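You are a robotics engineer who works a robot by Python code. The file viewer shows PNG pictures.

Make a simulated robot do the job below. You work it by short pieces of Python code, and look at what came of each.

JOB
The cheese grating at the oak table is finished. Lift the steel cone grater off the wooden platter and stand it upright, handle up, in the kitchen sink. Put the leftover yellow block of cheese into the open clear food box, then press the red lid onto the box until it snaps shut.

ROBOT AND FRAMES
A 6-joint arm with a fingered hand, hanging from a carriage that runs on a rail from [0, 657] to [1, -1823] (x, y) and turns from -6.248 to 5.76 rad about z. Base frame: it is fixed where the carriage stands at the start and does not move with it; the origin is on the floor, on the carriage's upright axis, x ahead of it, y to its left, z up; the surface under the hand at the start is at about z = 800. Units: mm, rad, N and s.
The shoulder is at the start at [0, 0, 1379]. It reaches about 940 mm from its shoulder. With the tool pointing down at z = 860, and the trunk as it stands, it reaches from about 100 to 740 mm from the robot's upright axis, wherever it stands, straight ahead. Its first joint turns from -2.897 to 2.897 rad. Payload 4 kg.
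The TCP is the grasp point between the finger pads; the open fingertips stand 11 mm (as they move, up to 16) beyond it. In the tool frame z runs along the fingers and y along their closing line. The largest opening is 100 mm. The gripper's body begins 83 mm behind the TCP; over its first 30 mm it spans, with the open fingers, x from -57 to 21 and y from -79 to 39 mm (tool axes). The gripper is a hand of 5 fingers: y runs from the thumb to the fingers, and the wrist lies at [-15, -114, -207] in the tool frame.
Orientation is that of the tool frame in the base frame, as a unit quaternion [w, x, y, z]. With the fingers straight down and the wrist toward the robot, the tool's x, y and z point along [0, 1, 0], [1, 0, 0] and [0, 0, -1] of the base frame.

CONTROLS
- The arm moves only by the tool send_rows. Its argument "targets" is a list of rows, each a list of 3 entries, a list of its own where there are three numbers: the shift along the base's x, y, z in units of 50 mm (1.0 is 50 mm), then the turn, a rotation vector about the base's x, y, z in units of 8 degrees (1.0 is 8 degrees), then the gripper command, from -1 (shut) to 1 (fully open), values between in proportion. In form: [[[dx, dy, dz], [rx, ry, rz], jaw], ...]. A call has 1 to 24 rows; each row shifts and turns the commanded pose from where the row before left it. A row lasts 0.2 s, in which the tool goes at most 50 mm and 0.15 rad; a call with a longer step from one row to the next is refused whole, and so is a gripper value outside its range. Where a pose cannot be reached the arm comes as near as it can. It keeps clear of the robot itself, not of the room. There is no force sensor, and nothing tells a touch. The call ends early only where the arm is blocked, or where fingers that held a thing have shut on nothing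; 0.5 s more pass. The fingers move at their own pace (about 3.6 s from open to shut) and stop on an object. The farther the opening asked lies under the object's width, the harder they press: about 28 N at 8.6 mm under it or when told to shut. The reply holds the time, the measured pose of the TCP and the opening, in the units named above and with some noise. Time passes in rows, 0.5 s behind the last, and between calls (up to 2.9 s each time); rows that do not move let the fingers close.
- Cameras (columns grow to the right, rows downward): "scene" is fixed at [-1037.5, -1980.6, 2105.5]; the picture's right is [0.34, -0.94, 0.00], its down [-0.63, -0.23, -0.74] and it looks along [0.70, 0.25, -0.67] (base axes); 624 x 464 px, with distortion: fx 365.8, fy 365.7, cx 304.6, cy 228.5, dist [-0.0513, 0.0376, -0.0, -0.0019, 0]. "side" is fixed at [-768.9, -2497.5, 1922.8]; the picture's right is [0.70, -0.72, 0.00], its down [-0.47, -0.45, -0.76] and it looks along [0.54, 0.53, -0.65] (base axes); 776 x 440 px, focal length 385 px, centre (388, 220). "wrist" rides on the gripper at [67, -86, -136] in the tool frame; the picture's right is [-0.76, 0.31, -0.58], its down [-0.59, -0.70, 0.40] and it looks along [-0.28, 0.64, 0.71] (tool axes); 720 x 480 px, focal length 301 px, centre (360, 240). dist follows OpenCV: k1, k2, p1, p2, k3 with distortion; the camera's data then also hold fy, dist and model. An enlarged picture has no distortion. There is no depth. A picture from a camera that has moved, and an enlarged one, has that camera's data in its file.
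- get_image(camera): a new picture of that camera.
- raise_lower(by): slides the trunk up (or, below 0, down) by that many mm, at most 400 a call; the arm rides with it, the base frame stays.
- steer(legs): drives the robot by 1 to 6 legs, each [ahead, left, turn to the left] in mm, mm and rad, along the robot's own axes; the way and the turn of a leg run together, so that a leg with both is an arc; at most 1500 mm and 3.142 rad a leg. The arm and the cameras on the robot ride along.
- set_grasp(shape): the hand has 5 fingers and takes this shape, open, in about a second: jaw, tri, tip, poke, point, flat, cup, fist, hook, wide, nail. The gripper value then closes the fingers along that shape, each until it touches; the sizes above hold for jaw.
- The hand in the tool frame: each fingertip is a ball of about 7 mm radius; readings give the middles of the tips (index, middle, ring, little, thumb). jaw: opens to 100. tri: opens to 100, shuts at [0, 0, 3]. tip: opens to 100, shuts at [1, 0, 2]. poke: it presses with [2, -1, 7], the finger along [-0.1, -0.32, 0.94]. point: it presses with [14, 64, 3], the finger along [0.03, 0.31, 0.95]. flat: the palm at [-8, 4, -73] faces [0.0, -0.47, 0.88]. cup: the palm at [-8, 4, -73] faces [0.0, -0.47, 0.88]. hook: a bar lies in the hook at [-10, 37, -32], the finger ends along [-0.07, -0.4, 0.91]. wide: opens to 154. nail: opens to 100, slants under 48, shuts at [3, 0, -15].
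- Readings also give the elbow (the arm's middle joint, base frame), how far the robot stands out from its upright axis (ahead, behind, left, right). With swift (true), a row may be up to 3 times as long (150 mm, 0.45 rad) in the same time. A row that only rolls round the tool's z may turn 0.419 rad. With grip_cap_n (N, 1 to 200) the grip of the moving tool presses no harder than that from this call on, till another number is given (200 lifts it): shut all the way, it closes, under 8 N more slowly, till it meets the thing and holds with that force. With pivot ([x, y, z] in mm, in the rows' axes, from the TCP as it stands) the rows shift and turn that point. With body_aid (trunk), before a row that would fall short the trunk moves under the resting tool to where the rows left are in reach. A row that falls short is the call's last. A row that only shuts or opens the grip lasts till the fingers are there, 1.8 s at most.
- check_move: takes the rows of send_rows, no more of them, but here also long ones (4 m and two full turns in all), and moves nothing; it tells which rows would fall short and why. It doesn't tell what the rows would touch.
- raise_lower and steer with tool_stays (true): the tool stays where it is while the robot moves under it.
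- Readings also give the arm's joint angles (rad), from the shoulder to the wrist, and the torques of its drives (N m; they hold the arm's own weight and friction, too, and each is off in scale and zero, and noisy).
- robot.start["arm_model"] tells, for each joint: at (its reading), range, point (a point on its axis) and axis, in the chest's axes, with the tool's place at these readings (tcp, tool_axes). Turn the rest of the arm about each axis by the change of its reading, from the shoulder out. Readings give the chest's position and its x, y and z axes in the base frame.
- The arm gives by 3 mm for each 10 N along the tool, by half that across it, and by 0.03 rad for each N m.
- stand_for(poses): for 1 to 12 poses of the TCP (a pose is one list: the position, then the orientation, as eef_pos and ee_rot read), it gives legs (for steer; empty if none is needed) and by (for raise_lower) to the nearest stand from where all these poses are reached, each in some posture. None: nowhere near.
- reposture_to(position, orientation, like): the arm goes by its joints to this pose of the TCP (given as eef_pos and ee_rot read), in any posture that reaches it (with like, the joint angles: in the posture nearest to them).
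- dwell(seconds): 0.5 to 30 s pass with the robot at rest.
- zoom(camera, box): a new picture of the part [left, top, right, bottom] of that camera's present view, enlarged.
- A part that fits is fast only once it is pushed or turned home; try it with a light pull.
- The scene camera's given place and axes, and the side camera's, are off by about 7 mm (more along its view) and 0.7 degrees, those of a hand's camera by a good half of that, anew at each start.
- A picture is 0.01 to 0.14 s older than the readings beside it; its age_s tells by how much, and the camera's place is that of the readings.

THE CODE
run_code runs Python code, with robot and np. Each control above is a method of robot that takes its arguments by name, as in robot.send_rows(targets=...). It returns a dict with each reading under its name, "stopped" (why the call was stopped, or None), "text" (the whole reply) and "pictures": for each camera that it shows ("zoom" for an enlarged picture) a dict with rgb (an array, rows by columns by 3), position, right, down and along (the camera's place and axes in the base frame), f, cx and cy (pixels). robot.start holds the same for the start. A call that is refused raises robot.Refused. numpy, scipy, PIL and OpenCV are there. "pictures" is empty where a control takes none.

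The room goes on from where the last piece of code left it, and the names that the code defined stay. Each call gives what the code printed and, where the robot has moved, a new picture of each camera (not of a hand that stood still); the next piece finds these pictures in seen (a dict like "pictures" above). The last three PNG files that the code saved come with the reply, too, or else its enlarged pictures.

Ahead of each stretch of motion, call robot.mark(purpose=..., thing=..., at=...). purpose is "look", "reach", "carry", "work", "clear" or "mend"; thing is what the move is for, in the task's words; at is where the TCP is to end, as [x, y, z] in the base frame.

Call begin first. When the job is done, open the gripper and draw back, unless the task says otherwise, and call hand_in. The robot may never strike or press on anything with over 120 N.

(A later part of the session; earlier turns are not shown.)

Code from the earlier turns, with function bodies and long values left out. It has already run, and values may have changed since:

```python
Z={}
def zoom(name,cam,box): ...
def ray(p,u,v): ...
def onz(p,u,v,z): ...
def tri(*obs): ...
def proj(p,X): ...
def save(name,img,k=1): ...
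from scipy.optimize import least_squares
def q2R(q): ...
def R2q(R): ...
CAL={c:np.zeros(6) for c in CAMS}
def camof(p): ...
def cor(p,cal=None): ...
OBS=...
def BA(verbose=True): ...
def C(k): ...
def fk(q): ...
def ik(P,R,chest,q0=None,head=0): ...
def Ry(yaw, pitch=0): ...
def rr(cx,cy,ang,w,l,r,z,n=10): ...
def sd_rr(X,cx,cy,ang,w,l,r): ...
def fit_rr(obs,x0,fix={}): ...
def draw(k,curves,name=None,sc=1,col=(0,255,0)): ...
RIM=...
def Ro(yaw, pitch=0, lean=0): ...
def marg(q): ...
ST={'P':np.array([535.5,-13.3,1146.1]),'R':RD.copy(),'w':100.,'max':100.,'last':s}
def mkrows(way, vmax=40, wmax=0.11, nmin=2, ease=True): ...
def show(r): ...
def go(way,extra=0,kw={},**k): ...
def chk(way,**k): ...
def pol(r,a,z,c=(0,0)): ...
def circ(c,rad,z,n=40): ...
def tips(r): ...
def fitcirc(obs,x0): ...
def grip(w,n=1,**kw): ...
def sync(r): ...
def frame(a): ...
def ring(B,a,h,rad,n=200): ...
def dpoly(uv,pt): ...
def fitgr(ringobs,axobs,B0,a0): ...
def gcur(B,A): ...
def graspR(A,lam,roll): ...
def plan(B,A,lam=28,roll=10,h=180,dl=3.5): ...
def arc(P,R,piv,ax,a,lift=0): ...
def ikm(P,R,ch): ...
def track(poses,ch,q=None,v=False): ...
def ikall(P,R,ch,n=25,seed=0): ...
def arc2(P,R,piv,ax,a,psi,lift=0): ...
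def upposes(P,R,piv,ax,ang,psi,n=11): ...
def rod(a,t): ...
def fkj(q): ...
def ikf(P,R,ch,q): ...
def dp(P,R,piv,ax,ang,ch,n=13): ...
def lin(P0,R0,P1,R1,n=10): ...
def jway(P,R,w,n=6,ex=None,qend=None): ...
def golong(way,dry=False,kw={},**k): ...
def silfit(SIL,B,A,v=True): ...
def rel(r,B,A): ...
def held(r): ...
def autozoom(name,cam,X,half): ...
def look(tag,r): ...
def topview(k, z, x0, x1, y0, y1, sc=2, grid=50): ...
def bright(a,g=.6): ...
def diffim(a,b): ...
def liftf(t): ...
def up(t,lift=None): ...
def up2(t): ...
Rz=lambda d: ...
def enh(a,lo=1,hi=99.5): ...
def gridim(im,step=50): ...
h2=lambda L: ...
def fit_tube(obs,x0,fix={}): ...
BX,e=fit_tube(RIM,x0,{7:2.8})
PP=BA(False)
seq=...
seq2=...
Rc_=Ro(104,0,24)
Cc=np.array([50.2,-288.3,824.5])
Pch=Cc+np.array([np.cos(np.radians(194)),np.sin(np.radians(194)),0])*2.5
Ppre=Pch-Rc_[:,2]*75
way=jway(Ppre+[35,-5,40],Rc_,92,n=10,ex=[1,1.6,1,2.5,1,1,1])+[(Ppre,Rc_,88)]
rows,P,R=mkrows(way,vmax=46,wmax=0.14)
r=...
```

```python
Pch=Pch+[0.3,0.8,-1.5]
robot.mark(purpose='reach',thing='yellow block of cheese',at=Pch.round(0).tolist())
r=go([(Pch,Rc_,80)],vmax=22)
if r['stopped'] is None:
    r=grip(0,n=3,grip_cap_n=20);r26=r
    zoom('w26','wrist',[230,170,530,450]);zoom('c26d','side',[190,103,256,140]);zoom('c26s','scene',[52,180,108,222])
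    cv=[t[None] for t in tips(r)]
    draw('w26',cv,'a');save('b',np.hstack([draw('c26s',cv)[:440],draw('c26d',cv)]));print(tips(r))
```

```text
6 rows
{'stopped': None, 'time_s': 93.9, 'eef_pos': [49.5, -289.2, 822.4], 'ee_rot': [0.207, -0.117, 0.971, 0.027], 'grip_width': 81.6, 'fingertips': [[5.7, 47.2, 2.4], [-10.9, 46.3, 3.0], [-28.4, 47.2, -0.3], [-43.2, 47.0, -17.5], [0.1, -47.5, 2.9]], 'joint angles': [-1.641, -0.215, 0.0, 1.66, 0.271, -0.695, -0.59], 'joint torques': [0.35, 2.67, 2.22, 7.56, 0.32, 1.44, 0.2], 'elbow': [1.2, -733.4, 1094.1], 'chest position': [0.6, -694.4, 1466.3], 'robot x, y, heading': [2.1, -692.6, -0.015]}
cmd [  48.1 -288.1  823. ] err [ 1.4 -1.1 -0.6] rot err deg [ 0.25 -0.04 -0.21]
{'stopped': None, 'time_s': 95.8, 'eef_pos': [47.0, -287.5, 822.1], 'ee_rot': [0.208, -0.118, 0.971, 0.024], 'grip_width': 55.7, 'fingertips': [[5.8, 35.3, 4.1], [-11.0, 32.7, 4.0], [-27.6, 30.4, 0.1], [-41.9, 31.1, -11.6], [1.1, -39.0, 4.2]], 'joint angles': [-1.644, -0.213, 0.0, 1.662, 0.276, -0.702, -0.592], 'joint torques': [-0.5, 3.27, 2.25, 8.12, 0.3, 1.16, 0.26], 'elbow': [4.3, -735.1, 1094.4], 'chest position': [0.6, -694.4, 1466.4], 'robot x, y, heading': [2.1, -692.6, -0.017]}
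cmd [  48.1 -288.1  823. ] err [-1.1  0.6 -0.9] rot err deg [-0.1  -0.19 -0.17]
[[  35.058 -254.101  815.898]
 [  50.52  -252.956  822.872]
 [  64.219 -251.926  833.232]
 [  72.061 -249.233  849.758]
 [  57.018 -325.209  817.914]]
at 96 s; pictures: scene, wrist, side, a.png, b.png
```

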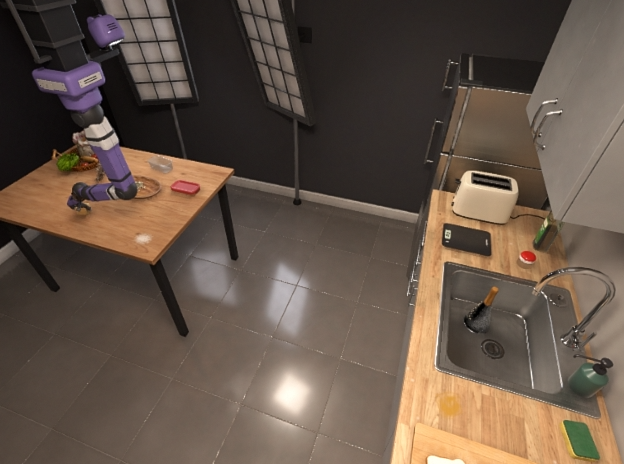

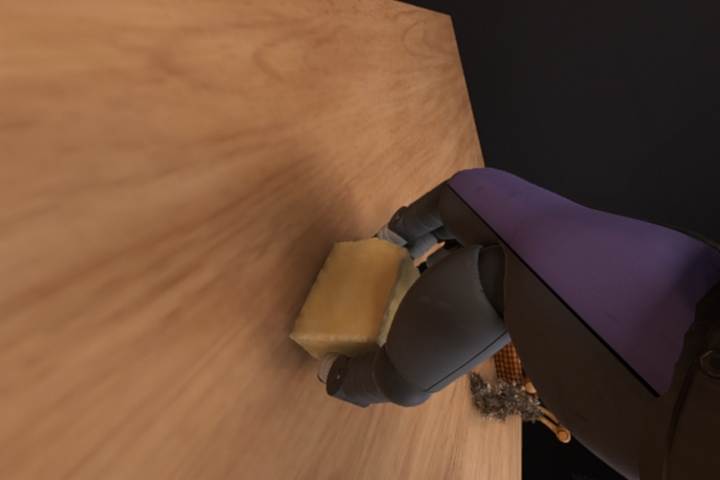

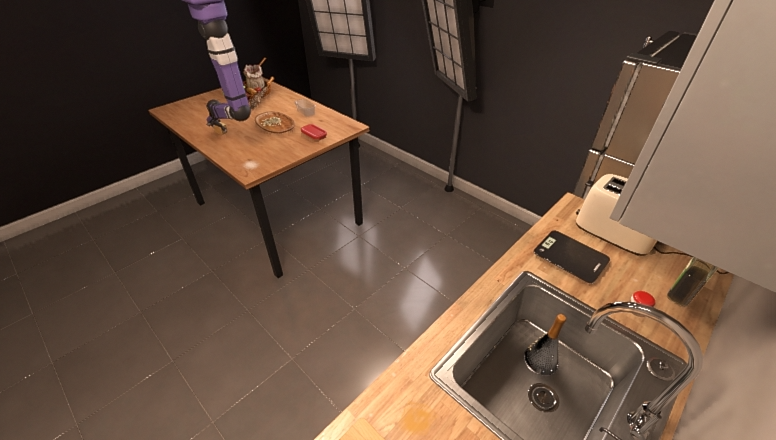

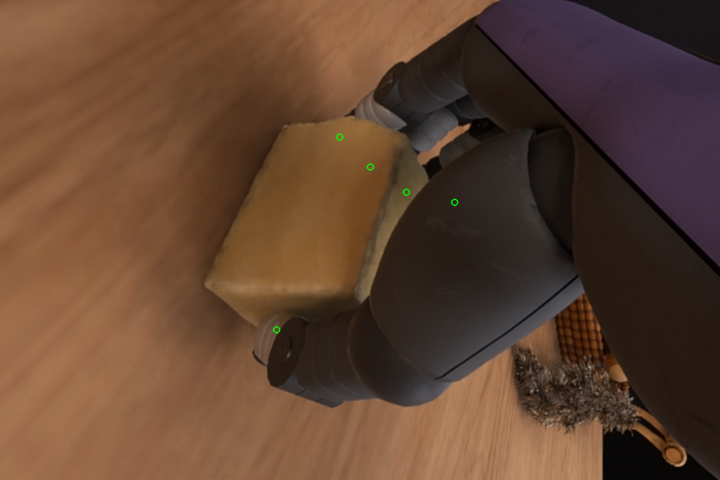

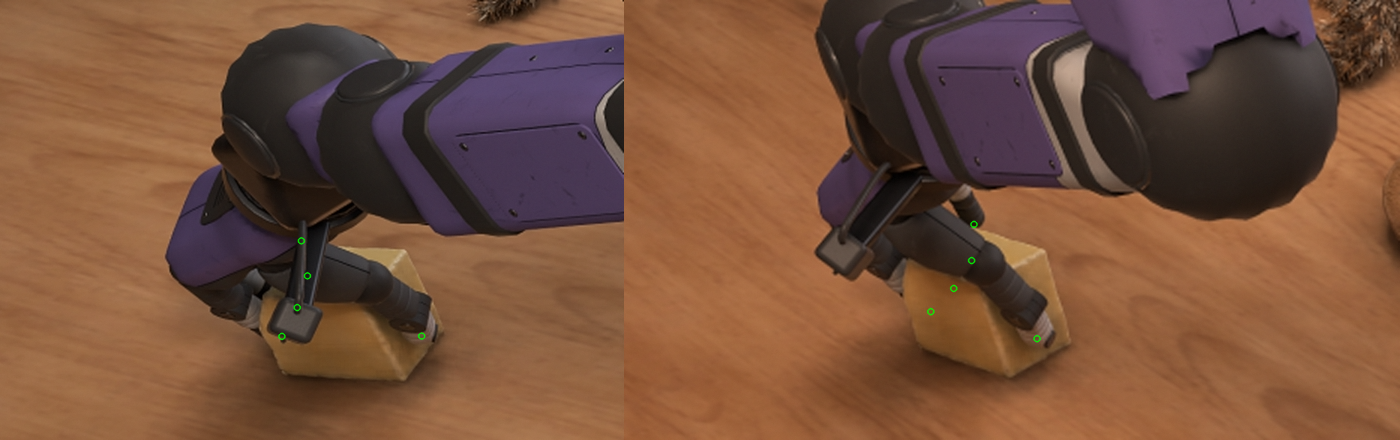

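```python
Rb=Ro(80,0,24);bx=np.array([np.cos(np.radians(-9)),np.sin(np.radians(-9)),0]);by=np.array([-bx[1],bx[0],0])
Pb=np.array([570.4,-436.5,900])-bx*5.5+by*2
robot.mark(purpose='carry',thing='yellow block of cheese',at=[round(Pb[0]),round(Pb[1]),825])
way=[(ST['P']+[2,0,35],Rc_,0),([120,-282,900],Ro(101,0,24),0),([270,-300,918],Ro(93,0,24),0),([420,-355,918],Ro(86,0,24),0),([530,-415,912],Ro(81,0,24),0),(Pb,Rb,0)]
r=golong(way,vmax=32,wmax=0.09);r27=r
Z['W27']=robot.get_image(camera='wrist')['pictures']['wrist']
zoom('w27','wrist',[150,190,480,440]);autozoom('c27d','side',[570,-436,870],90);autozoom('c27s','scene',[570,-436,870],100)
cv=[t[None] for t in tips(r)]+[rr(*BX[:7])]
draw('w27',cv,'a');save('b',np.hstack([draw('c27s',cv)[:440],draw('c27d',cv)]))
print((tips(r)-[570.4,-436.5,0])@np.c_[bx,by,[0,0,1]])
zoom('w27c','wrist',[230,170,530,450]);save('c',diffim(Z['w26']['rgb'],Z['w27c']['rgb']))
```

```text
21 rows; margin,dq,z elbow,j5,wrist [   0.688    0.133 1093.388 1027.45  1018.114] [-0.232  0.432  0.     1.1   -0.644 -0.786 -0.672]
{'stopped': None, 'time_s': 100.5, 'eef_pos': [564.9, -434.1, 899.3], 'ee_rot': [0.206, 0.086, 0.975, -0.019], 'grip_width': 53.8, 'fingertips': [[5.8, 35.3, 4.1], [-11.0, 32.7, 4.0], [-27.9, 30.8, 0.3], [-41.9, 31.1, -11.6], [0.8, -39.7, 4.1]], 'joint angles': [-0.246, 0.433, 0.0, 1.098, -0.649, -0.789, -0.67], 'joint torques': [0.38, 13.13, 2.74, 8.39, 0.17, 1.71, 0.15], 'elbow': [186.3, -650.3, 1145.2], 'chest position': [0.5, -694.3, 1466.3], 'robot x, y, heading': [2.1, -692.6, -0.015]}
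cmd [ 565.3 -433.7  900. ] err [-0.4 -0.4 -0.7] rot err deg [-0.07  0.15 -0.1 ]
[[ -8.774  36.864 893.147]
 [  6.496  33.981 900.04 ]
 [ 20.415  31.83  910.265]
 [ 28.407  32.003 926.812]
 [ -5.643 -38.207 895.291]]
at 100 s; pictures: scene, wrist, side, a.png, b.png, c.png
```

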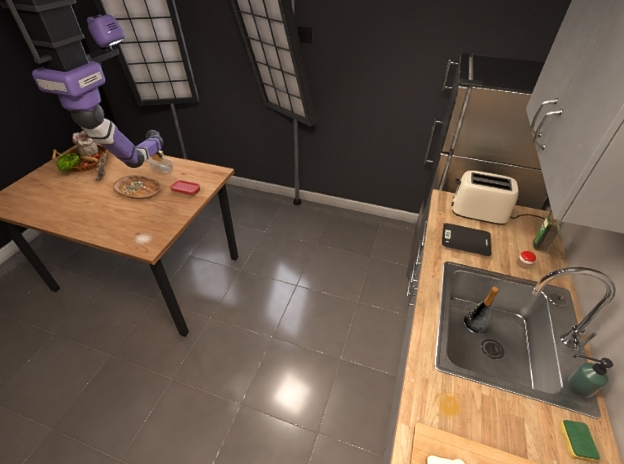

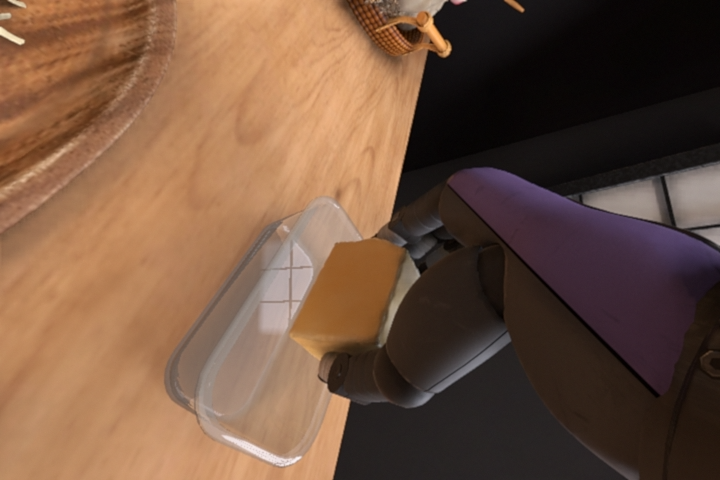

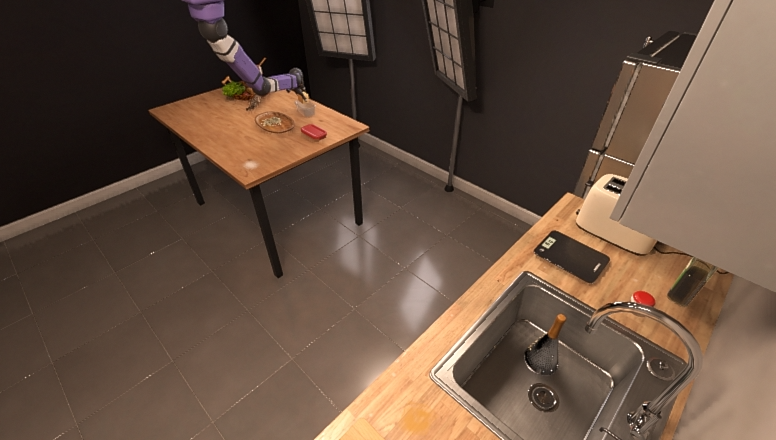

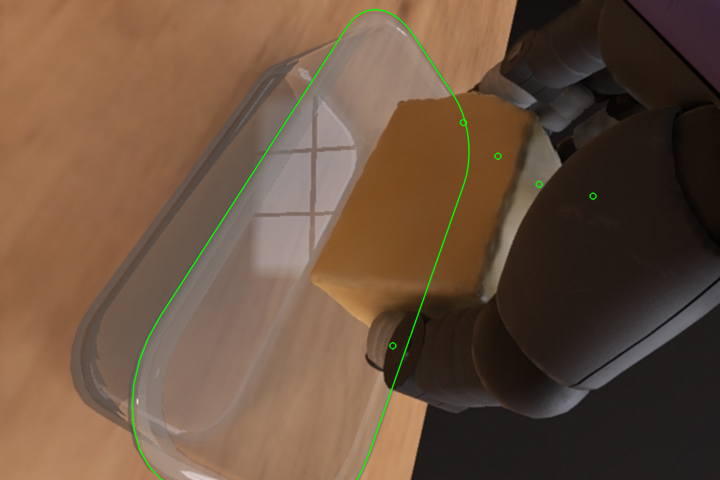

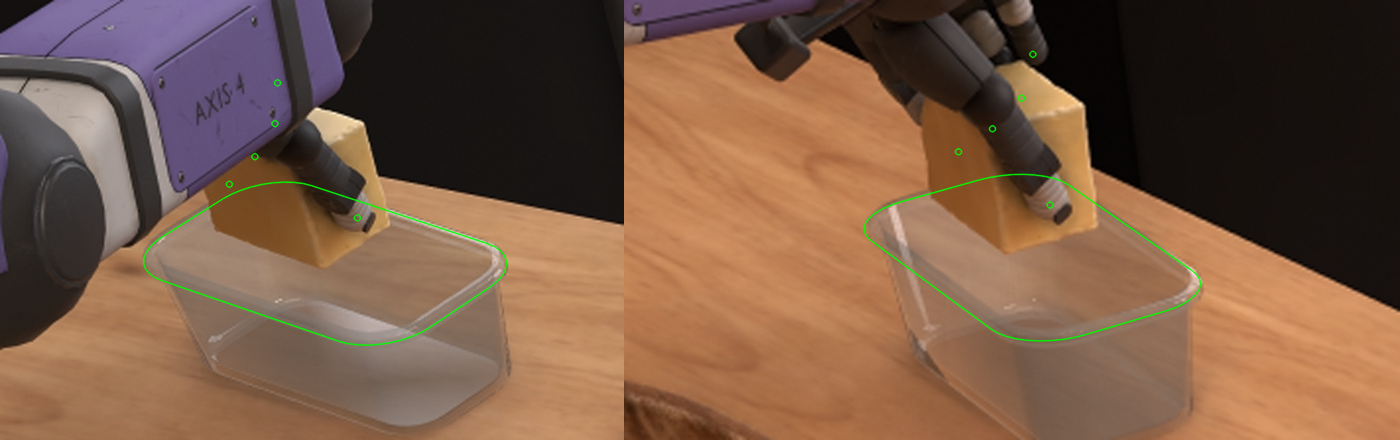

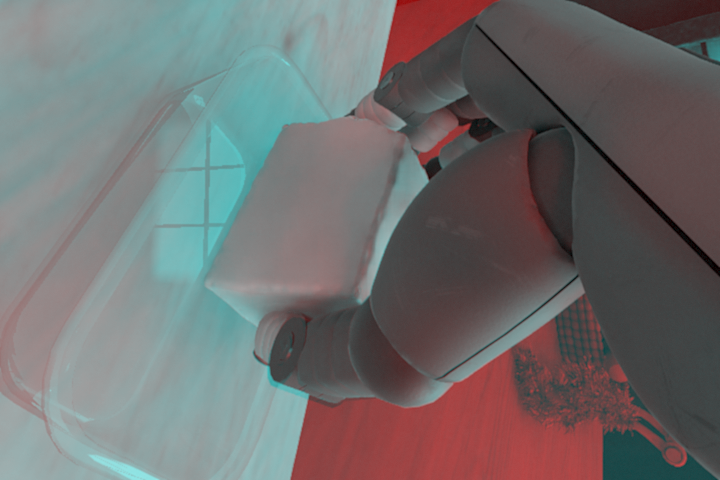

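```python
Pb2=Pb+bx*0.8-by*1;Pb2[2]=825.5
robot.mark(purpose='carry',thing='yellow block of cheese',at=Pb2.round(0).tolist())
r=go([(Pb2,Rb,0)],vmax=17);r28=r
Z['W28']=robot.get_image(camera='wrist')['pictures']['wrist']
zoom('c28s','scene',[141,150,181,180]);zoom('c28d','side',[280,93,332,122]);zoom('w28c','wrist',[230,170,530,450])
save('a',np.hstack([Z['c28d']['rgb'],diffim(Z['bxd']['rgb'],Z['c28d']['rgb'])]));save('c',diffim(Z['w27c']['rgb'],Z['w28c']['rgb']))
```

```text
6 rows
{'stopped': None, 'time_s': 102.1, 'eef_pos': [565.8, -434.1, 827.1], 'ee_rot': [0.207, 0.086, 0.975, -0.018], 'grip_width': 54.6, 'fingertips': [[5.8, 35.3, 4.1], [-9.7, 33.4, 3.7], [-28.6, 32.2, 1.4], [-41.9, 31.1, -11.6], [-2.2, -38.3, 3.5]], 'joint angles': [-0.265, 0.501, 0.0, 0.747, -0.508, -0.548, -0.866], 'joint torques': [-0.48, 11.64, 2.61, 6.9, 0.06, 0.89, 0.26], 'elbow': [203.9, -641.6, 1161.0], 'chest position': [0.7, -694.4, 1466.4], 'robot x, y, heading': [2.1, -692.6, -0.017]}
cmd [ 565.9 -434.8  825.5] err [-0.1  0.7  1.6] rot err deg [ 0.03  0.02 -0.08]
at 102 s; pictures: scene, wrist, side, a.png, c.png
```

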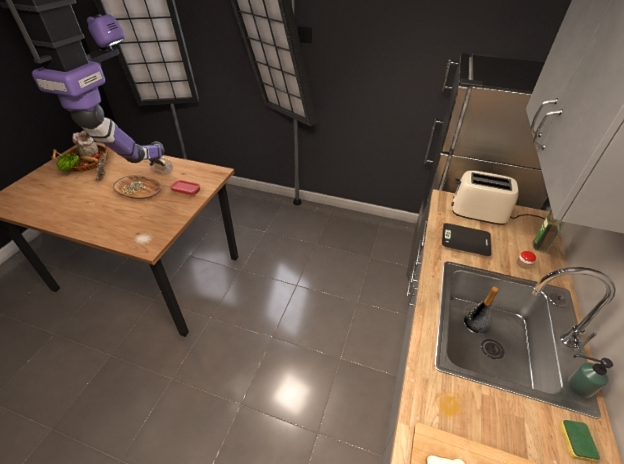

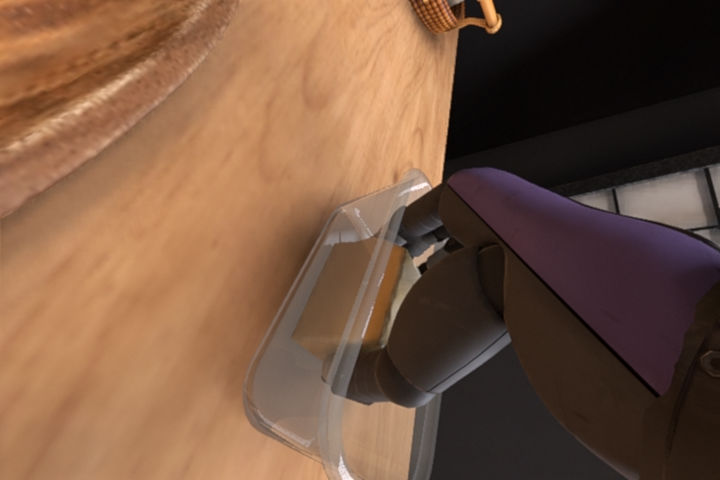

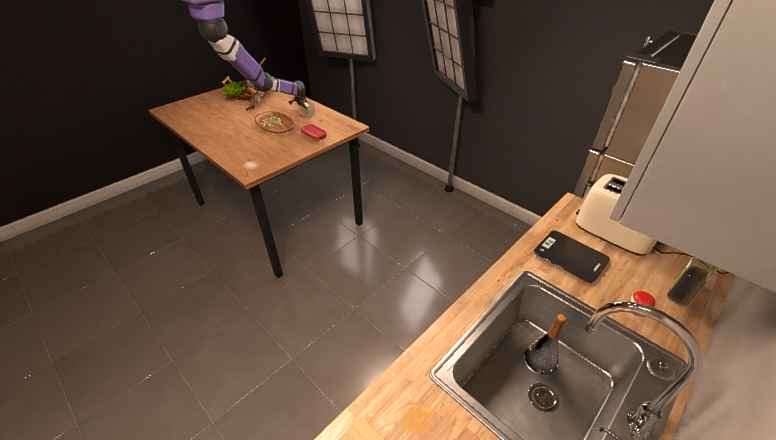

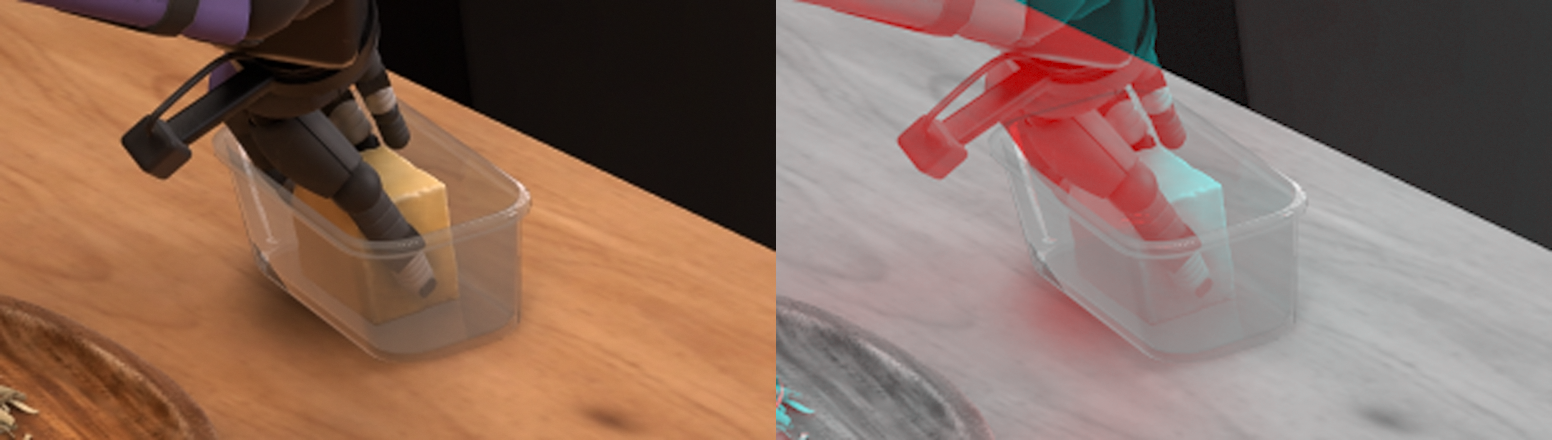

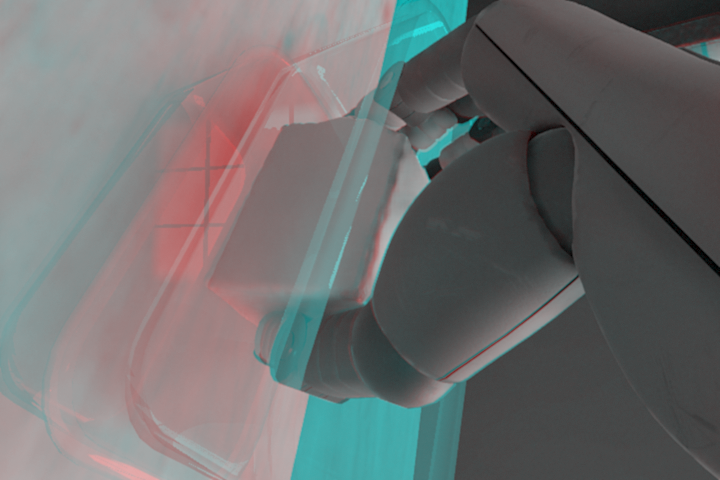

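```python
robot.mark(purpose='clear',thing='yellow block of cheese',at=[562,-435,905])
r=robot.send_rows(targets=[[[0,0,.03],[0,0,0],2*71/154-1],[[0,0,0],[0,0,0],2*71/154-1]]);ST['P']=ST['P']+[0,0,1.5];ST['w']=71;show(r)
if r['grip_width']>66:
    r=go([(ST['P']+[0,0,40],Rb,71),([560,-436,905],Rb,76)],vmax=20);r29=r
    Z['W29']=robot.get_image(camera='wrist')['pictures']['wrist']
    zoom('c29s','scene',[141,150,181,180]);zoom('c29d','side',[280,93,332,122]);zoom('w29','wrist',[40,180,490,480])
    save('a',np.hstack([Z['c29d']['rgb'],diffim(Z['bxd']['rgb'],Z['c29d']['rgb'])]));save('c',gridim(Z['w29']['rgb']),2)
```

```text
{'stopped': None, 'time_s': 103.0, 'eef_pos': [565.7, -434.3, 826.8], 'ee_rot': [0.207, 0.086, 0.974, -0.019], 'grip_width': 72.0, 'fingertips': [[5.5, 44.3, 2.8], [-10.1, 40.6, 3.7], [-28.5, 39.9, 0.3], [-43.1, 38.9, -13.8], [-1.4, -46.2, 3.2]], 'joint angles': [-0.265, 0.503, 0.0, 0.744, -0.51, -0.548, -0.864], 'joint torques': [0.45, 12.92, 2.41, 7.21, -0.11, 1.4, 0.13], 'elbow': [207.3, -639.1, 1160.3], 'chest position': [0.7, -694.4, 1466.3], 'robot x, y, heading': [2.1, -692.6, -0.017]}
cmd [ 565.9 -434.8  827. ] err [-0.2  0.5 -0.2] rot err deg [-0.08  0.01 -0.11]
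6 rows
{'stopped': None, 'time_s': 104.7, 'eef_pos': [560.6, -435.8, 904.7], 'ee_rot': [0.207, 0.086, 0.974, -0.018], 'grip_width': 73.0, 'fingertips': [[5.9, 45.0, 3.7], [-11.6, 45.4, 3.9], [-27.0, 44.8, 0.6], [-43.1, 45.1, -16.2], [-0.1, -45.4, 3.0]], 'joint angles': [-0.244, 0.412, 0.0, 1.147, -0.668, -0.81, -0.648], 'joint torques': [-0.42, 12.4, 2.07, 7.58, 0.24, 1.38, 0.19], 'elbow': [180.6, -653.7, 1140.3], 'chest position': [0.6, -694.4, 1466.3], 'robot x, y, heading': [2.1, -692.6, -0.015]}
cmd [ 560. -436.  905.] err [ 0.6  0.2 -0.3] rot err deg [ 0.03  0.   -0.09]
at 105 s; pictures: scene, wrist, side, a.png, c.png
```

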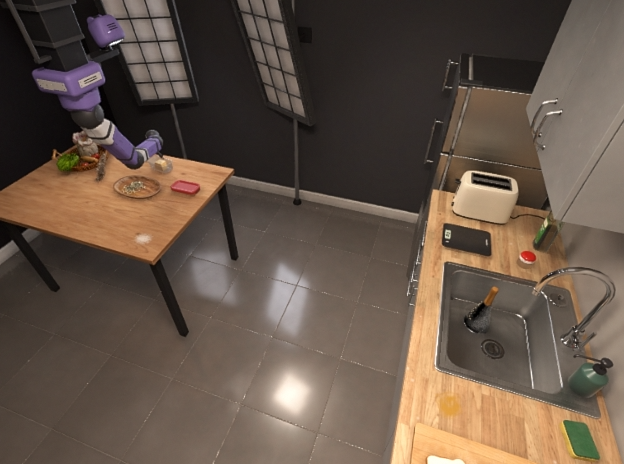

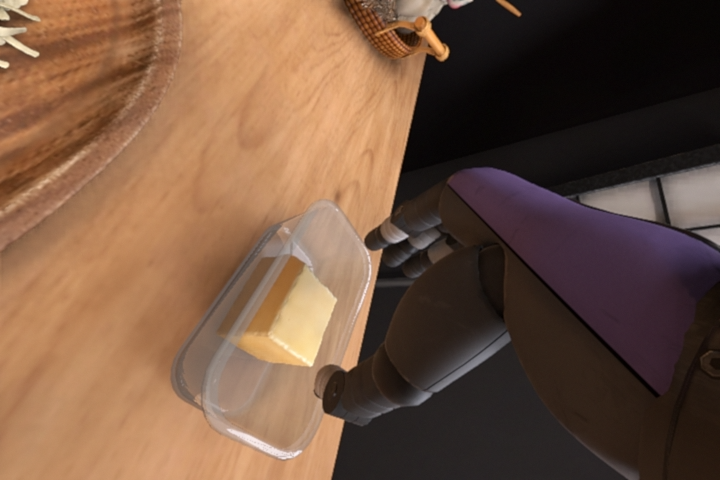

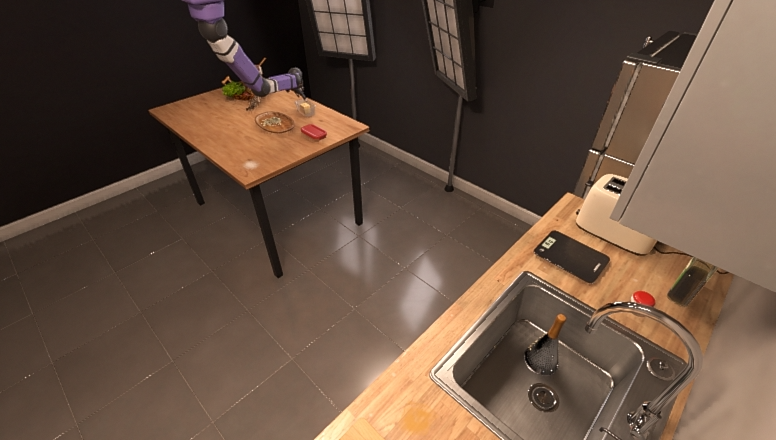

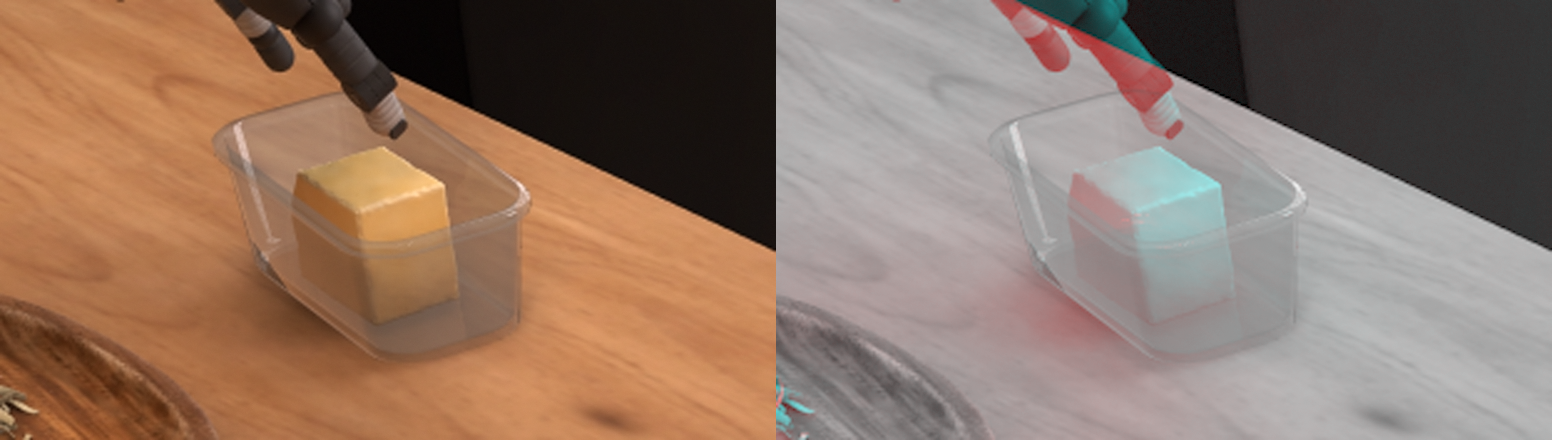

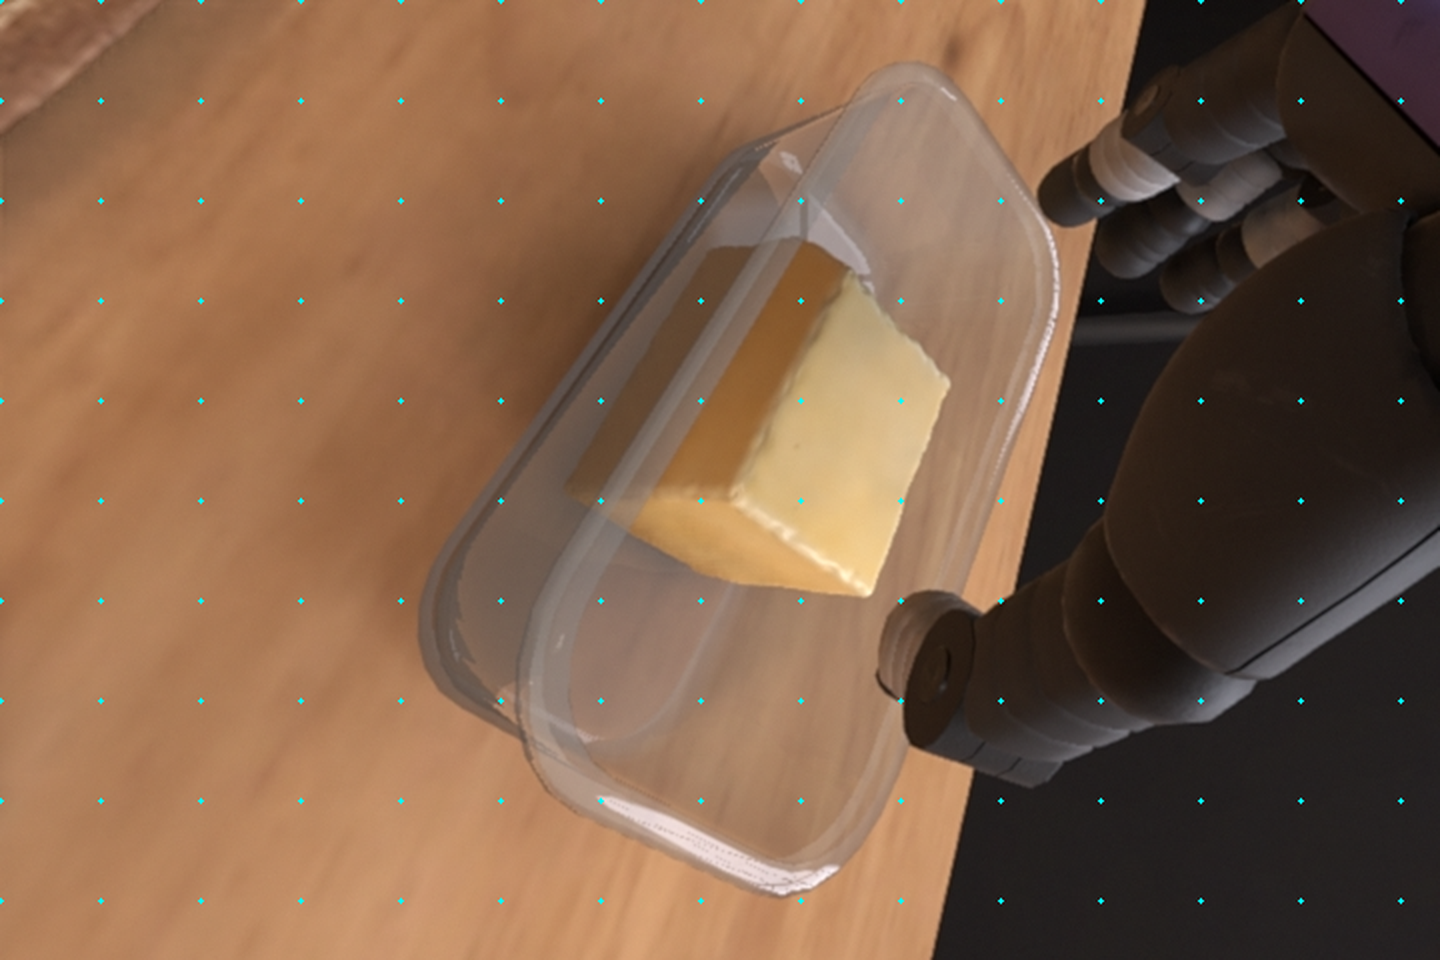

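```python
RIM['w29']=h2([(910,61),(865,80),(820,150),(720,305),(620,460),(545,575),(518,660),(522,750),(550,797),(650,845),(750,891),(790,897),(840,868),(890,795),(985,555),(1025,430),(1058,310),(1056,250),(1020,175),(965,95)])
BX,e=fit_tube(RIM,BX,{7:2.8});print(BX)
for k in RIM: print(k,fit_tube({k:RIM[k]},BX,{i:BX[i] for i in range(3,8)})[0][:3])
print('w29 size fixed',fit_tube({'w29':RIM['w29']},BX,{i:BX[i] for i in (3,4,5,7)}))
for a,b in [((425,135),(299,172)),((475,191),(385,147)),((435,298),(443,183)),((366,246),(358,210))]: print(tri((C('w29'),*a),(C('c29d'),*b)))
LO={'lds':[(89,210),(98,190),(140,150),(180,120),(230,105),(280,111),(400,135),(500,158),(532,176)],'ldd':[(187,182),(200,160),(260,134),(320,112),(360,110),(400,123),(480,163),(560,203),(581,225)],
 'w3l':h2([(620,464),(700,442),(850,410),(1000,377),(1040,372),(1090,388),(1140,435),(1190,520),(1240,615),(1249,665),(1235,710)])}
LB={'lds':[(103,255),(120,270),(200,292),(300,314),(370,329),(420,329),(460,316)],'ldd':[(194,225),(210,239),(290,286),(370,330),(410,339),(455,336),(582,272)],'w3l':h2([(560,530),(544,570),(700,872),(770,897),(820,890),(950,842),(1100,788),(1170,758)])}
def fit_lid(obs,x0,fix={}):
    # x: cx,cy,ang,w,l,r,ztop,edge radius,height ; silhouette of a rounded slab
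    fr=[i for i in range(9) if i not in fix]
    def full(x):
        y=np.array(x0,float);y[fr]=x
        for i,v in fix.items(): y[i]=v
        return y
    rays=[ray(C(k),u,v) for k,pts in obs for u,v in pts]
    O=np.array([a for a,b in rays]);D=np.array([b for a,b in rays]);th=np.linspace(0,np.pi/2,20)
    def f(x):
        y=full(x);out=[]
        for z,ins in [(y[6]-y[7]+y[7]*np.sin(t),y[7]*(1-np.cos(t))) for t in th]+[(y[6]-y[8],0)]:
            X=O+D*((z-O[:,2])/D[:,2])[:,None];out.append(sd_rr(X,*y[:6])+ins)
        return np.min(out,0)
    o=least_squares(f,np.array(x0,float)[fr],loss='soft_l1');return full(o.x),o.fun.round(1)
LD,e=fit_lid(list(LO.items())+list(LB.items()),[427,-711,0,98,170,30,826,4,20],{7:4});print(LD,e)
draw('w24',[rr(*LD[:6],LD[6]-3),rr(*LD[:6],LD[6]-LD[8])],'a',2);
```

```text
[ 570.137 -436.459   -9.115   92.122  162.588   27.656  858.633    2.8  ]
bxs [ 571.22  -436.048   -8.903]
bxd [ 571.098 -435.976   -9.083]
w0 [ 570.586 -436.474   -8.406]
w1b [ 568.84  -436.177   -9.315]
w2b [ 569.81  -435.705   -9.215]
w3b [ 570.74  -437.641   -9.207]
w29 [ 569.697 -436.683   -9.389]
w29 size fixed (array([ 570.694, -436.319,   -9.272,   92.122,  162.588,   27.656,
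        857.291,    2.8  ]), array([ 0.2,  0.1, -0.2, -0.1, -0.1,  0.3,  0.2,  0.5,  0.2, -0.6, -0.7,
        0. , -0. , -0.3,  2.8,  1.4, -1. , -0.4,  0.3, -0.2]))
(array([ 550.121, -412.725,  857.226]), [0.4, 0.4])
(array([ 592.131, -418.278,  856.579]), [0.7, 0.7])
(array([ 585.781, -468.66 ,  857.506]), [0.7, 0.7])
(array([ 543.822, -463.105,  856.921]), [1.1, 1.1])
[ 424.023 -712.625   -0.207   98.691  169.248   31.116  827.858    4.
   17.611] [ 1.   1.2  1.1 -0.   0.3 -0.5  0.7 -0.1  0.2 -0.4  0.2 -0.9 -0.4 -0.1
 -0.5  0.4  1.3  1.2 -0.2 -0.1 -0.4 -0.4 -0.1  0.1 -0.9 -0.5 -0.   0.6
  0.6 -0.1 -0.5  0.5  0.1 -0.4 -1.  -0.8 -0.5 -0.5  0.8  0.6  0.3  0.6
  0.5 -0.8 -0.2 -0.  -0.3 -0.6 -0.2  0.6 -0. ]
at 105 s; pictures: a.png
```

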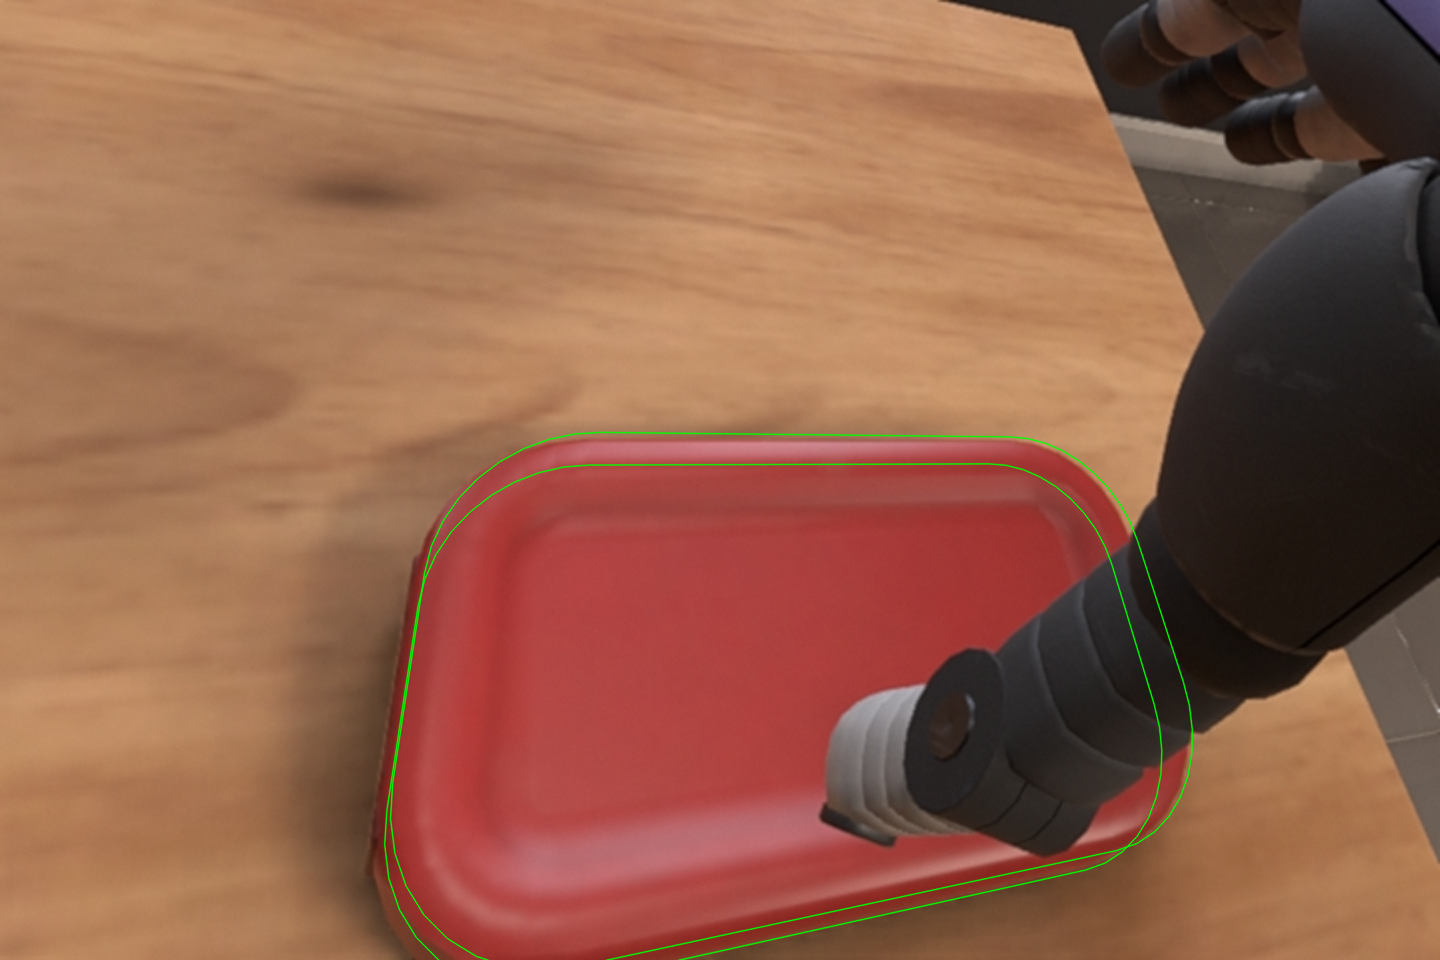

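```python
Rl=Ro(0);Pl=np.array([424.5,-709.5,817.])
robot.mark(purpose='reach',thing='red lid',at=Pl.tolist())
way=jway(Pl+[6,25,75],Rl,116,n=5)+[(Pl+[0,0,42],Rl,118)]
for a,b,c in way: print(a.round(),b[:,2].round(2),round(c))
if min(a[2] for a,b,c in way[:-1])>880:
    r=golong(way,vmax=36,wmax=0.12);r30=r
    Z['W30']=robot.get_image(camera='wrist')['pictures']['wrist']
    zoom('w30','wrist',[60,180,510,480]);autozoom('l30d','side',[425,-712,830],70);autozoom('l30s','scene',[425,-712,830],85)
    cv=[t[None] for t in tips(r)]+[rr(*LD[:6],LD[6]-3)]
    draw('w30',cv,'a',2);save('b',np.hstack([draw('l30s',cv)[:440],draw('l30d',cv)]));print(tips(r))
```

```text
[ 547. -485.  892.] [ 0.31 -0.13 -0.94] 84
[ 529. -542.  884.] [ 0.21 -0.16 -0.97] 92
[ 503. -595.  882.] [ 0.11 -0.14 -0.98] 100
[ 469. -643.  884.] [ 0.04 -0.08 -1.  ] 108
[ 430. -684.  892.] [ 0.  0. -1.] 116
[ 424. -710.  859.] [ 0.  0. -1.] 118
15 rows; margin,dq,z elbow,j5,wrist [   0.727    0.074 1093.282 1063.608 1065.888] [ 0.131 -0.146  0.     1.747 -0.137 -0.954  0.007]
{'stopped': None, 'time_s': 108.1, 'eef_pos': [424.6, -709.3, 858.6], 'ee_rot': [0.0, 0.706, 0.708, 0.001], 'grip_width': 116.2, 'fingertips': [[7.1, 64.4, -5.3], [-10.8, 65.1, -0.8], [-28.4, 66.2, -5.2], [-42.7, 62.0, -25.5], [0.1, -67.0, -2.2]], 'joint angles': [0.119, -0.143, 0.0, 1.744, -0.148, -0.951, 0.007], 'joint torques': [-0.41, 4.48, 2.51, 8.27, 0.35, 1.27, 0.07], 'elbow': [-18.2, -691.0, 1093.7], 'chest position': [0.6, -694.4, 1466.3], 'robot x, y, heading': [2.1, -692.6, -0.015]}
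cmd [ 424.5 -709.5  859. ] err [ 0.1  0.2 -0.4] rot err deg [ 0.08 -0.08  0.16]
[[ 488.972 -702.025  864.001]
 [ 489.729 -719.917  859.477]
 [ 490.873 -737.52   863.854]
 [ 486.685 -751.861  884.127]
 [ 357.597 -709.393  860.705]]
at 108 s; pictures: scene, wrist, side, a.png, b.png
```

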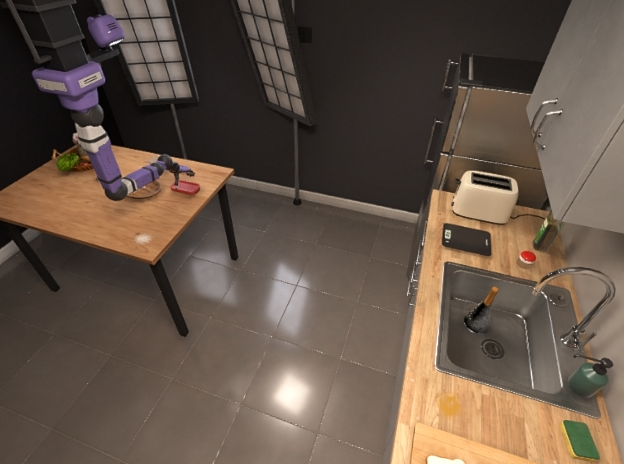

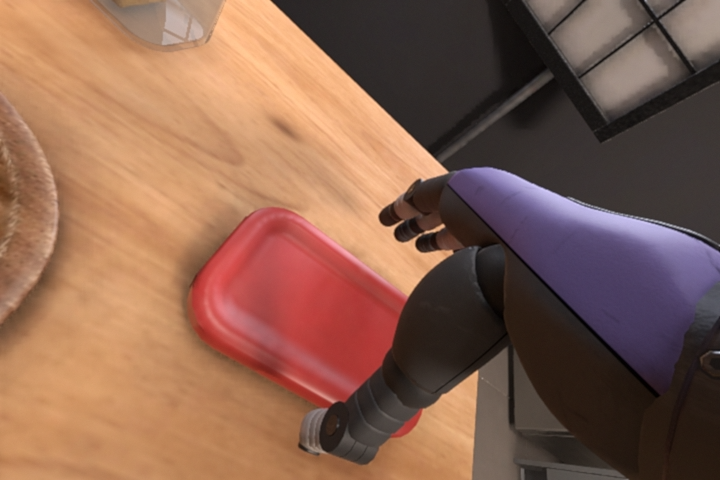

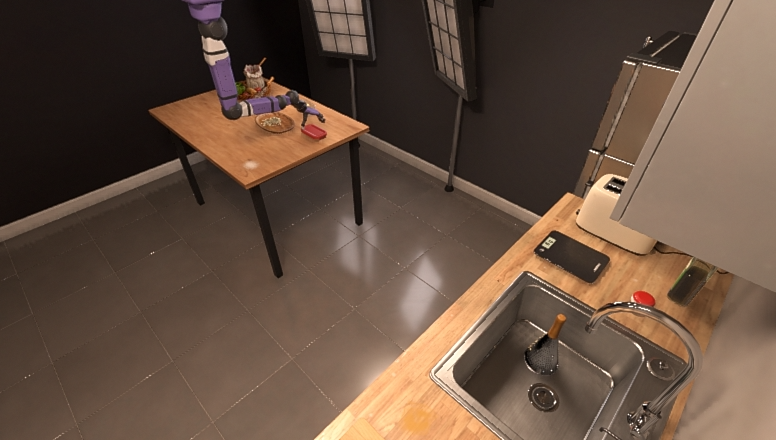

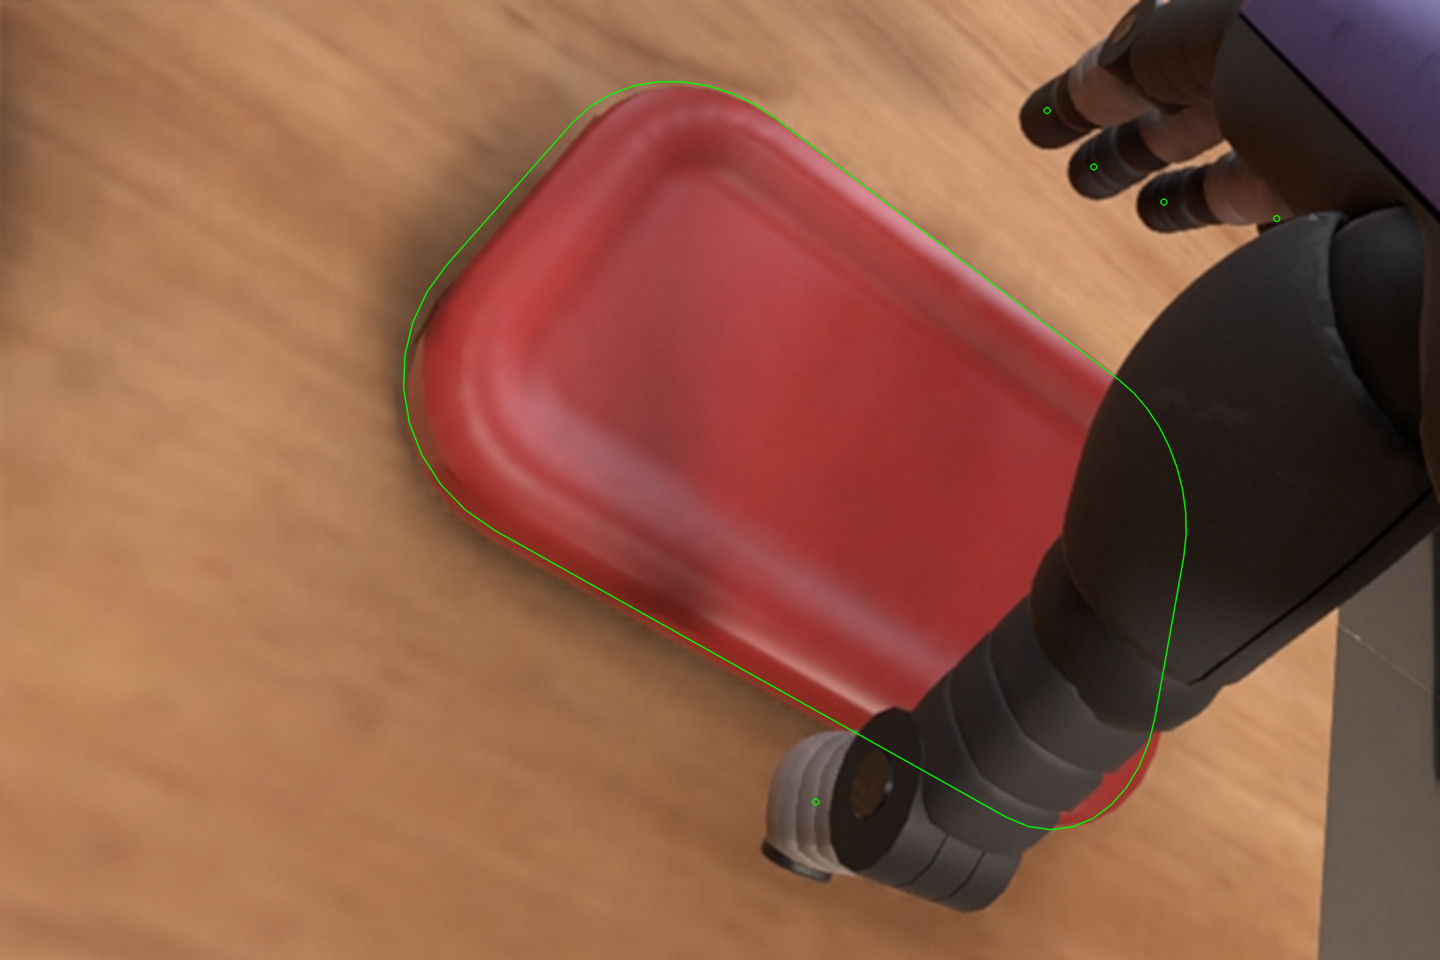

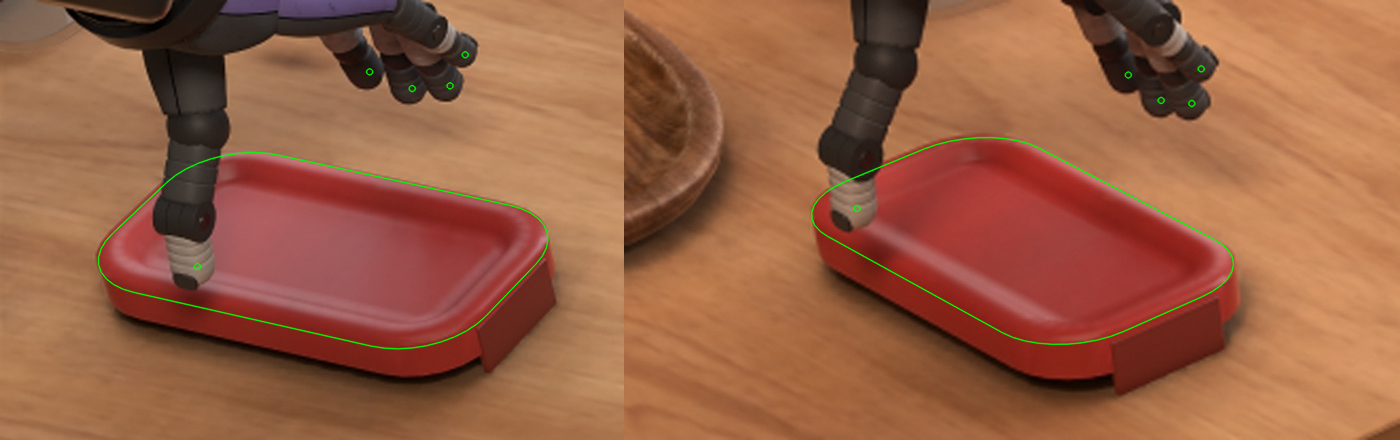

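```python
Pl=np.array([425.,-710.5,816.8])
robot.mark(purpose='reach',thing='red lid',at=Pl.tolist())
r=go([(Pl,Rl,112)],vmax=15)
if r['stopped'] is None:
    r=grip(0,n=3,grip_cap_n=15);r31=r
    zoom('w31','wrist',[130,120,580,420]);zoom('w31f','wrist',[0,0,720,480]);autozoom('l31d','side',[425,-712,830],70);autozoom('l31s','scene',[425,-712,830],85)
    cv=[t[None] for t in tips(r)]+[rr(*LD[:6],LD[6]-3)]
    draw('w31f',cv,'a',2);save('b',np.hstack([draw('l31s',cv)[:440],draw('l31d',cv)]));print(tips(r))
    save('c',np.hstack([diffim(Z['l30s']['rgb'],Z['l31s']['rgb'])[:440],diffim(Z['l30d']['rgb'],Z['l31d']['rgb'])]))
```

```text
5 rows
{'stopped': None, 'time_s': 109.6, 'eef_pos': [425.0, -709.1, 816.4], 'ee_rot': [0.0, 0.709, 0.705, 0.0], 'grip_width': 112.6, 'fingertips': [[5.9, 59.5, -3.0], [-10.7, 61.6, 0.8], [-27.5, 62.7, -3.6], [-43.4, 58.9, -24.9], [-0.3, -60.1, 0.8]], 'joint angles': [0.106, -0.127, 0.0, 1.6, -0.106, -0.829, -0.019], 'joint torques': [-0.24, 4.25, 1.91, 8.19, 0.33, 1.28, 0.05], 'elbow': [-8.7, -690.9, 1092.7], 'chest position': [0.6, -694.4, 1466.3], 'robot x, y, heading': [2.1, -692.6, -0.015]}
cmd [ 425.  -710.5  816.8] err [ 0.   1.4 -0.4] rot err deg [ 0.    0.   -0.32]
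{'stopped': None, 'time_s': 111.5, 'eef_pos': [425.6, -708.8, 818.7], 'ee_rot': [0.0, 0.709, 0.705, 0.0], 'grip_width': 95.6, 'fingertips': [[5.6, 51.7, 0.2], [-10.9, 49.6, 4.4], [-27.2, 51.4, 1.0], [-42.8, 45.6, -17.1], [0.7, -57.6, 3.4]], 'joint angles': [0.108, -0.127, 0.0, 1.602, -0.11, -0.827, -0.017], 'joint torques': [0.51, 3.29, 1.95, 7.1, 0.23, 0.8, -0.02], 'elbow': [-10.9, -694.1, 1091.4], 'chest position': [0.7, -694.4, 1466.3], 'robot x, y, heading': [2.1, -692.6, -0.015]}
cmd [ 425.  -710.5  816.8] err [0.6 1.7 1.9] rot err deg [ 0.    0.   -0.32]
[[ 477.331 -703.493  818.5  ]
 [ 475.138 -719.98   814.3  ]
 [ 476.845 -736.29   817.7  ]
 [ 470.957 -751.857  835.8  ]
 [ 368.005 -707.774  815.3  ]]
at 112 s; pictures: scene, wrist, side, a.png, b.png, c.png
```

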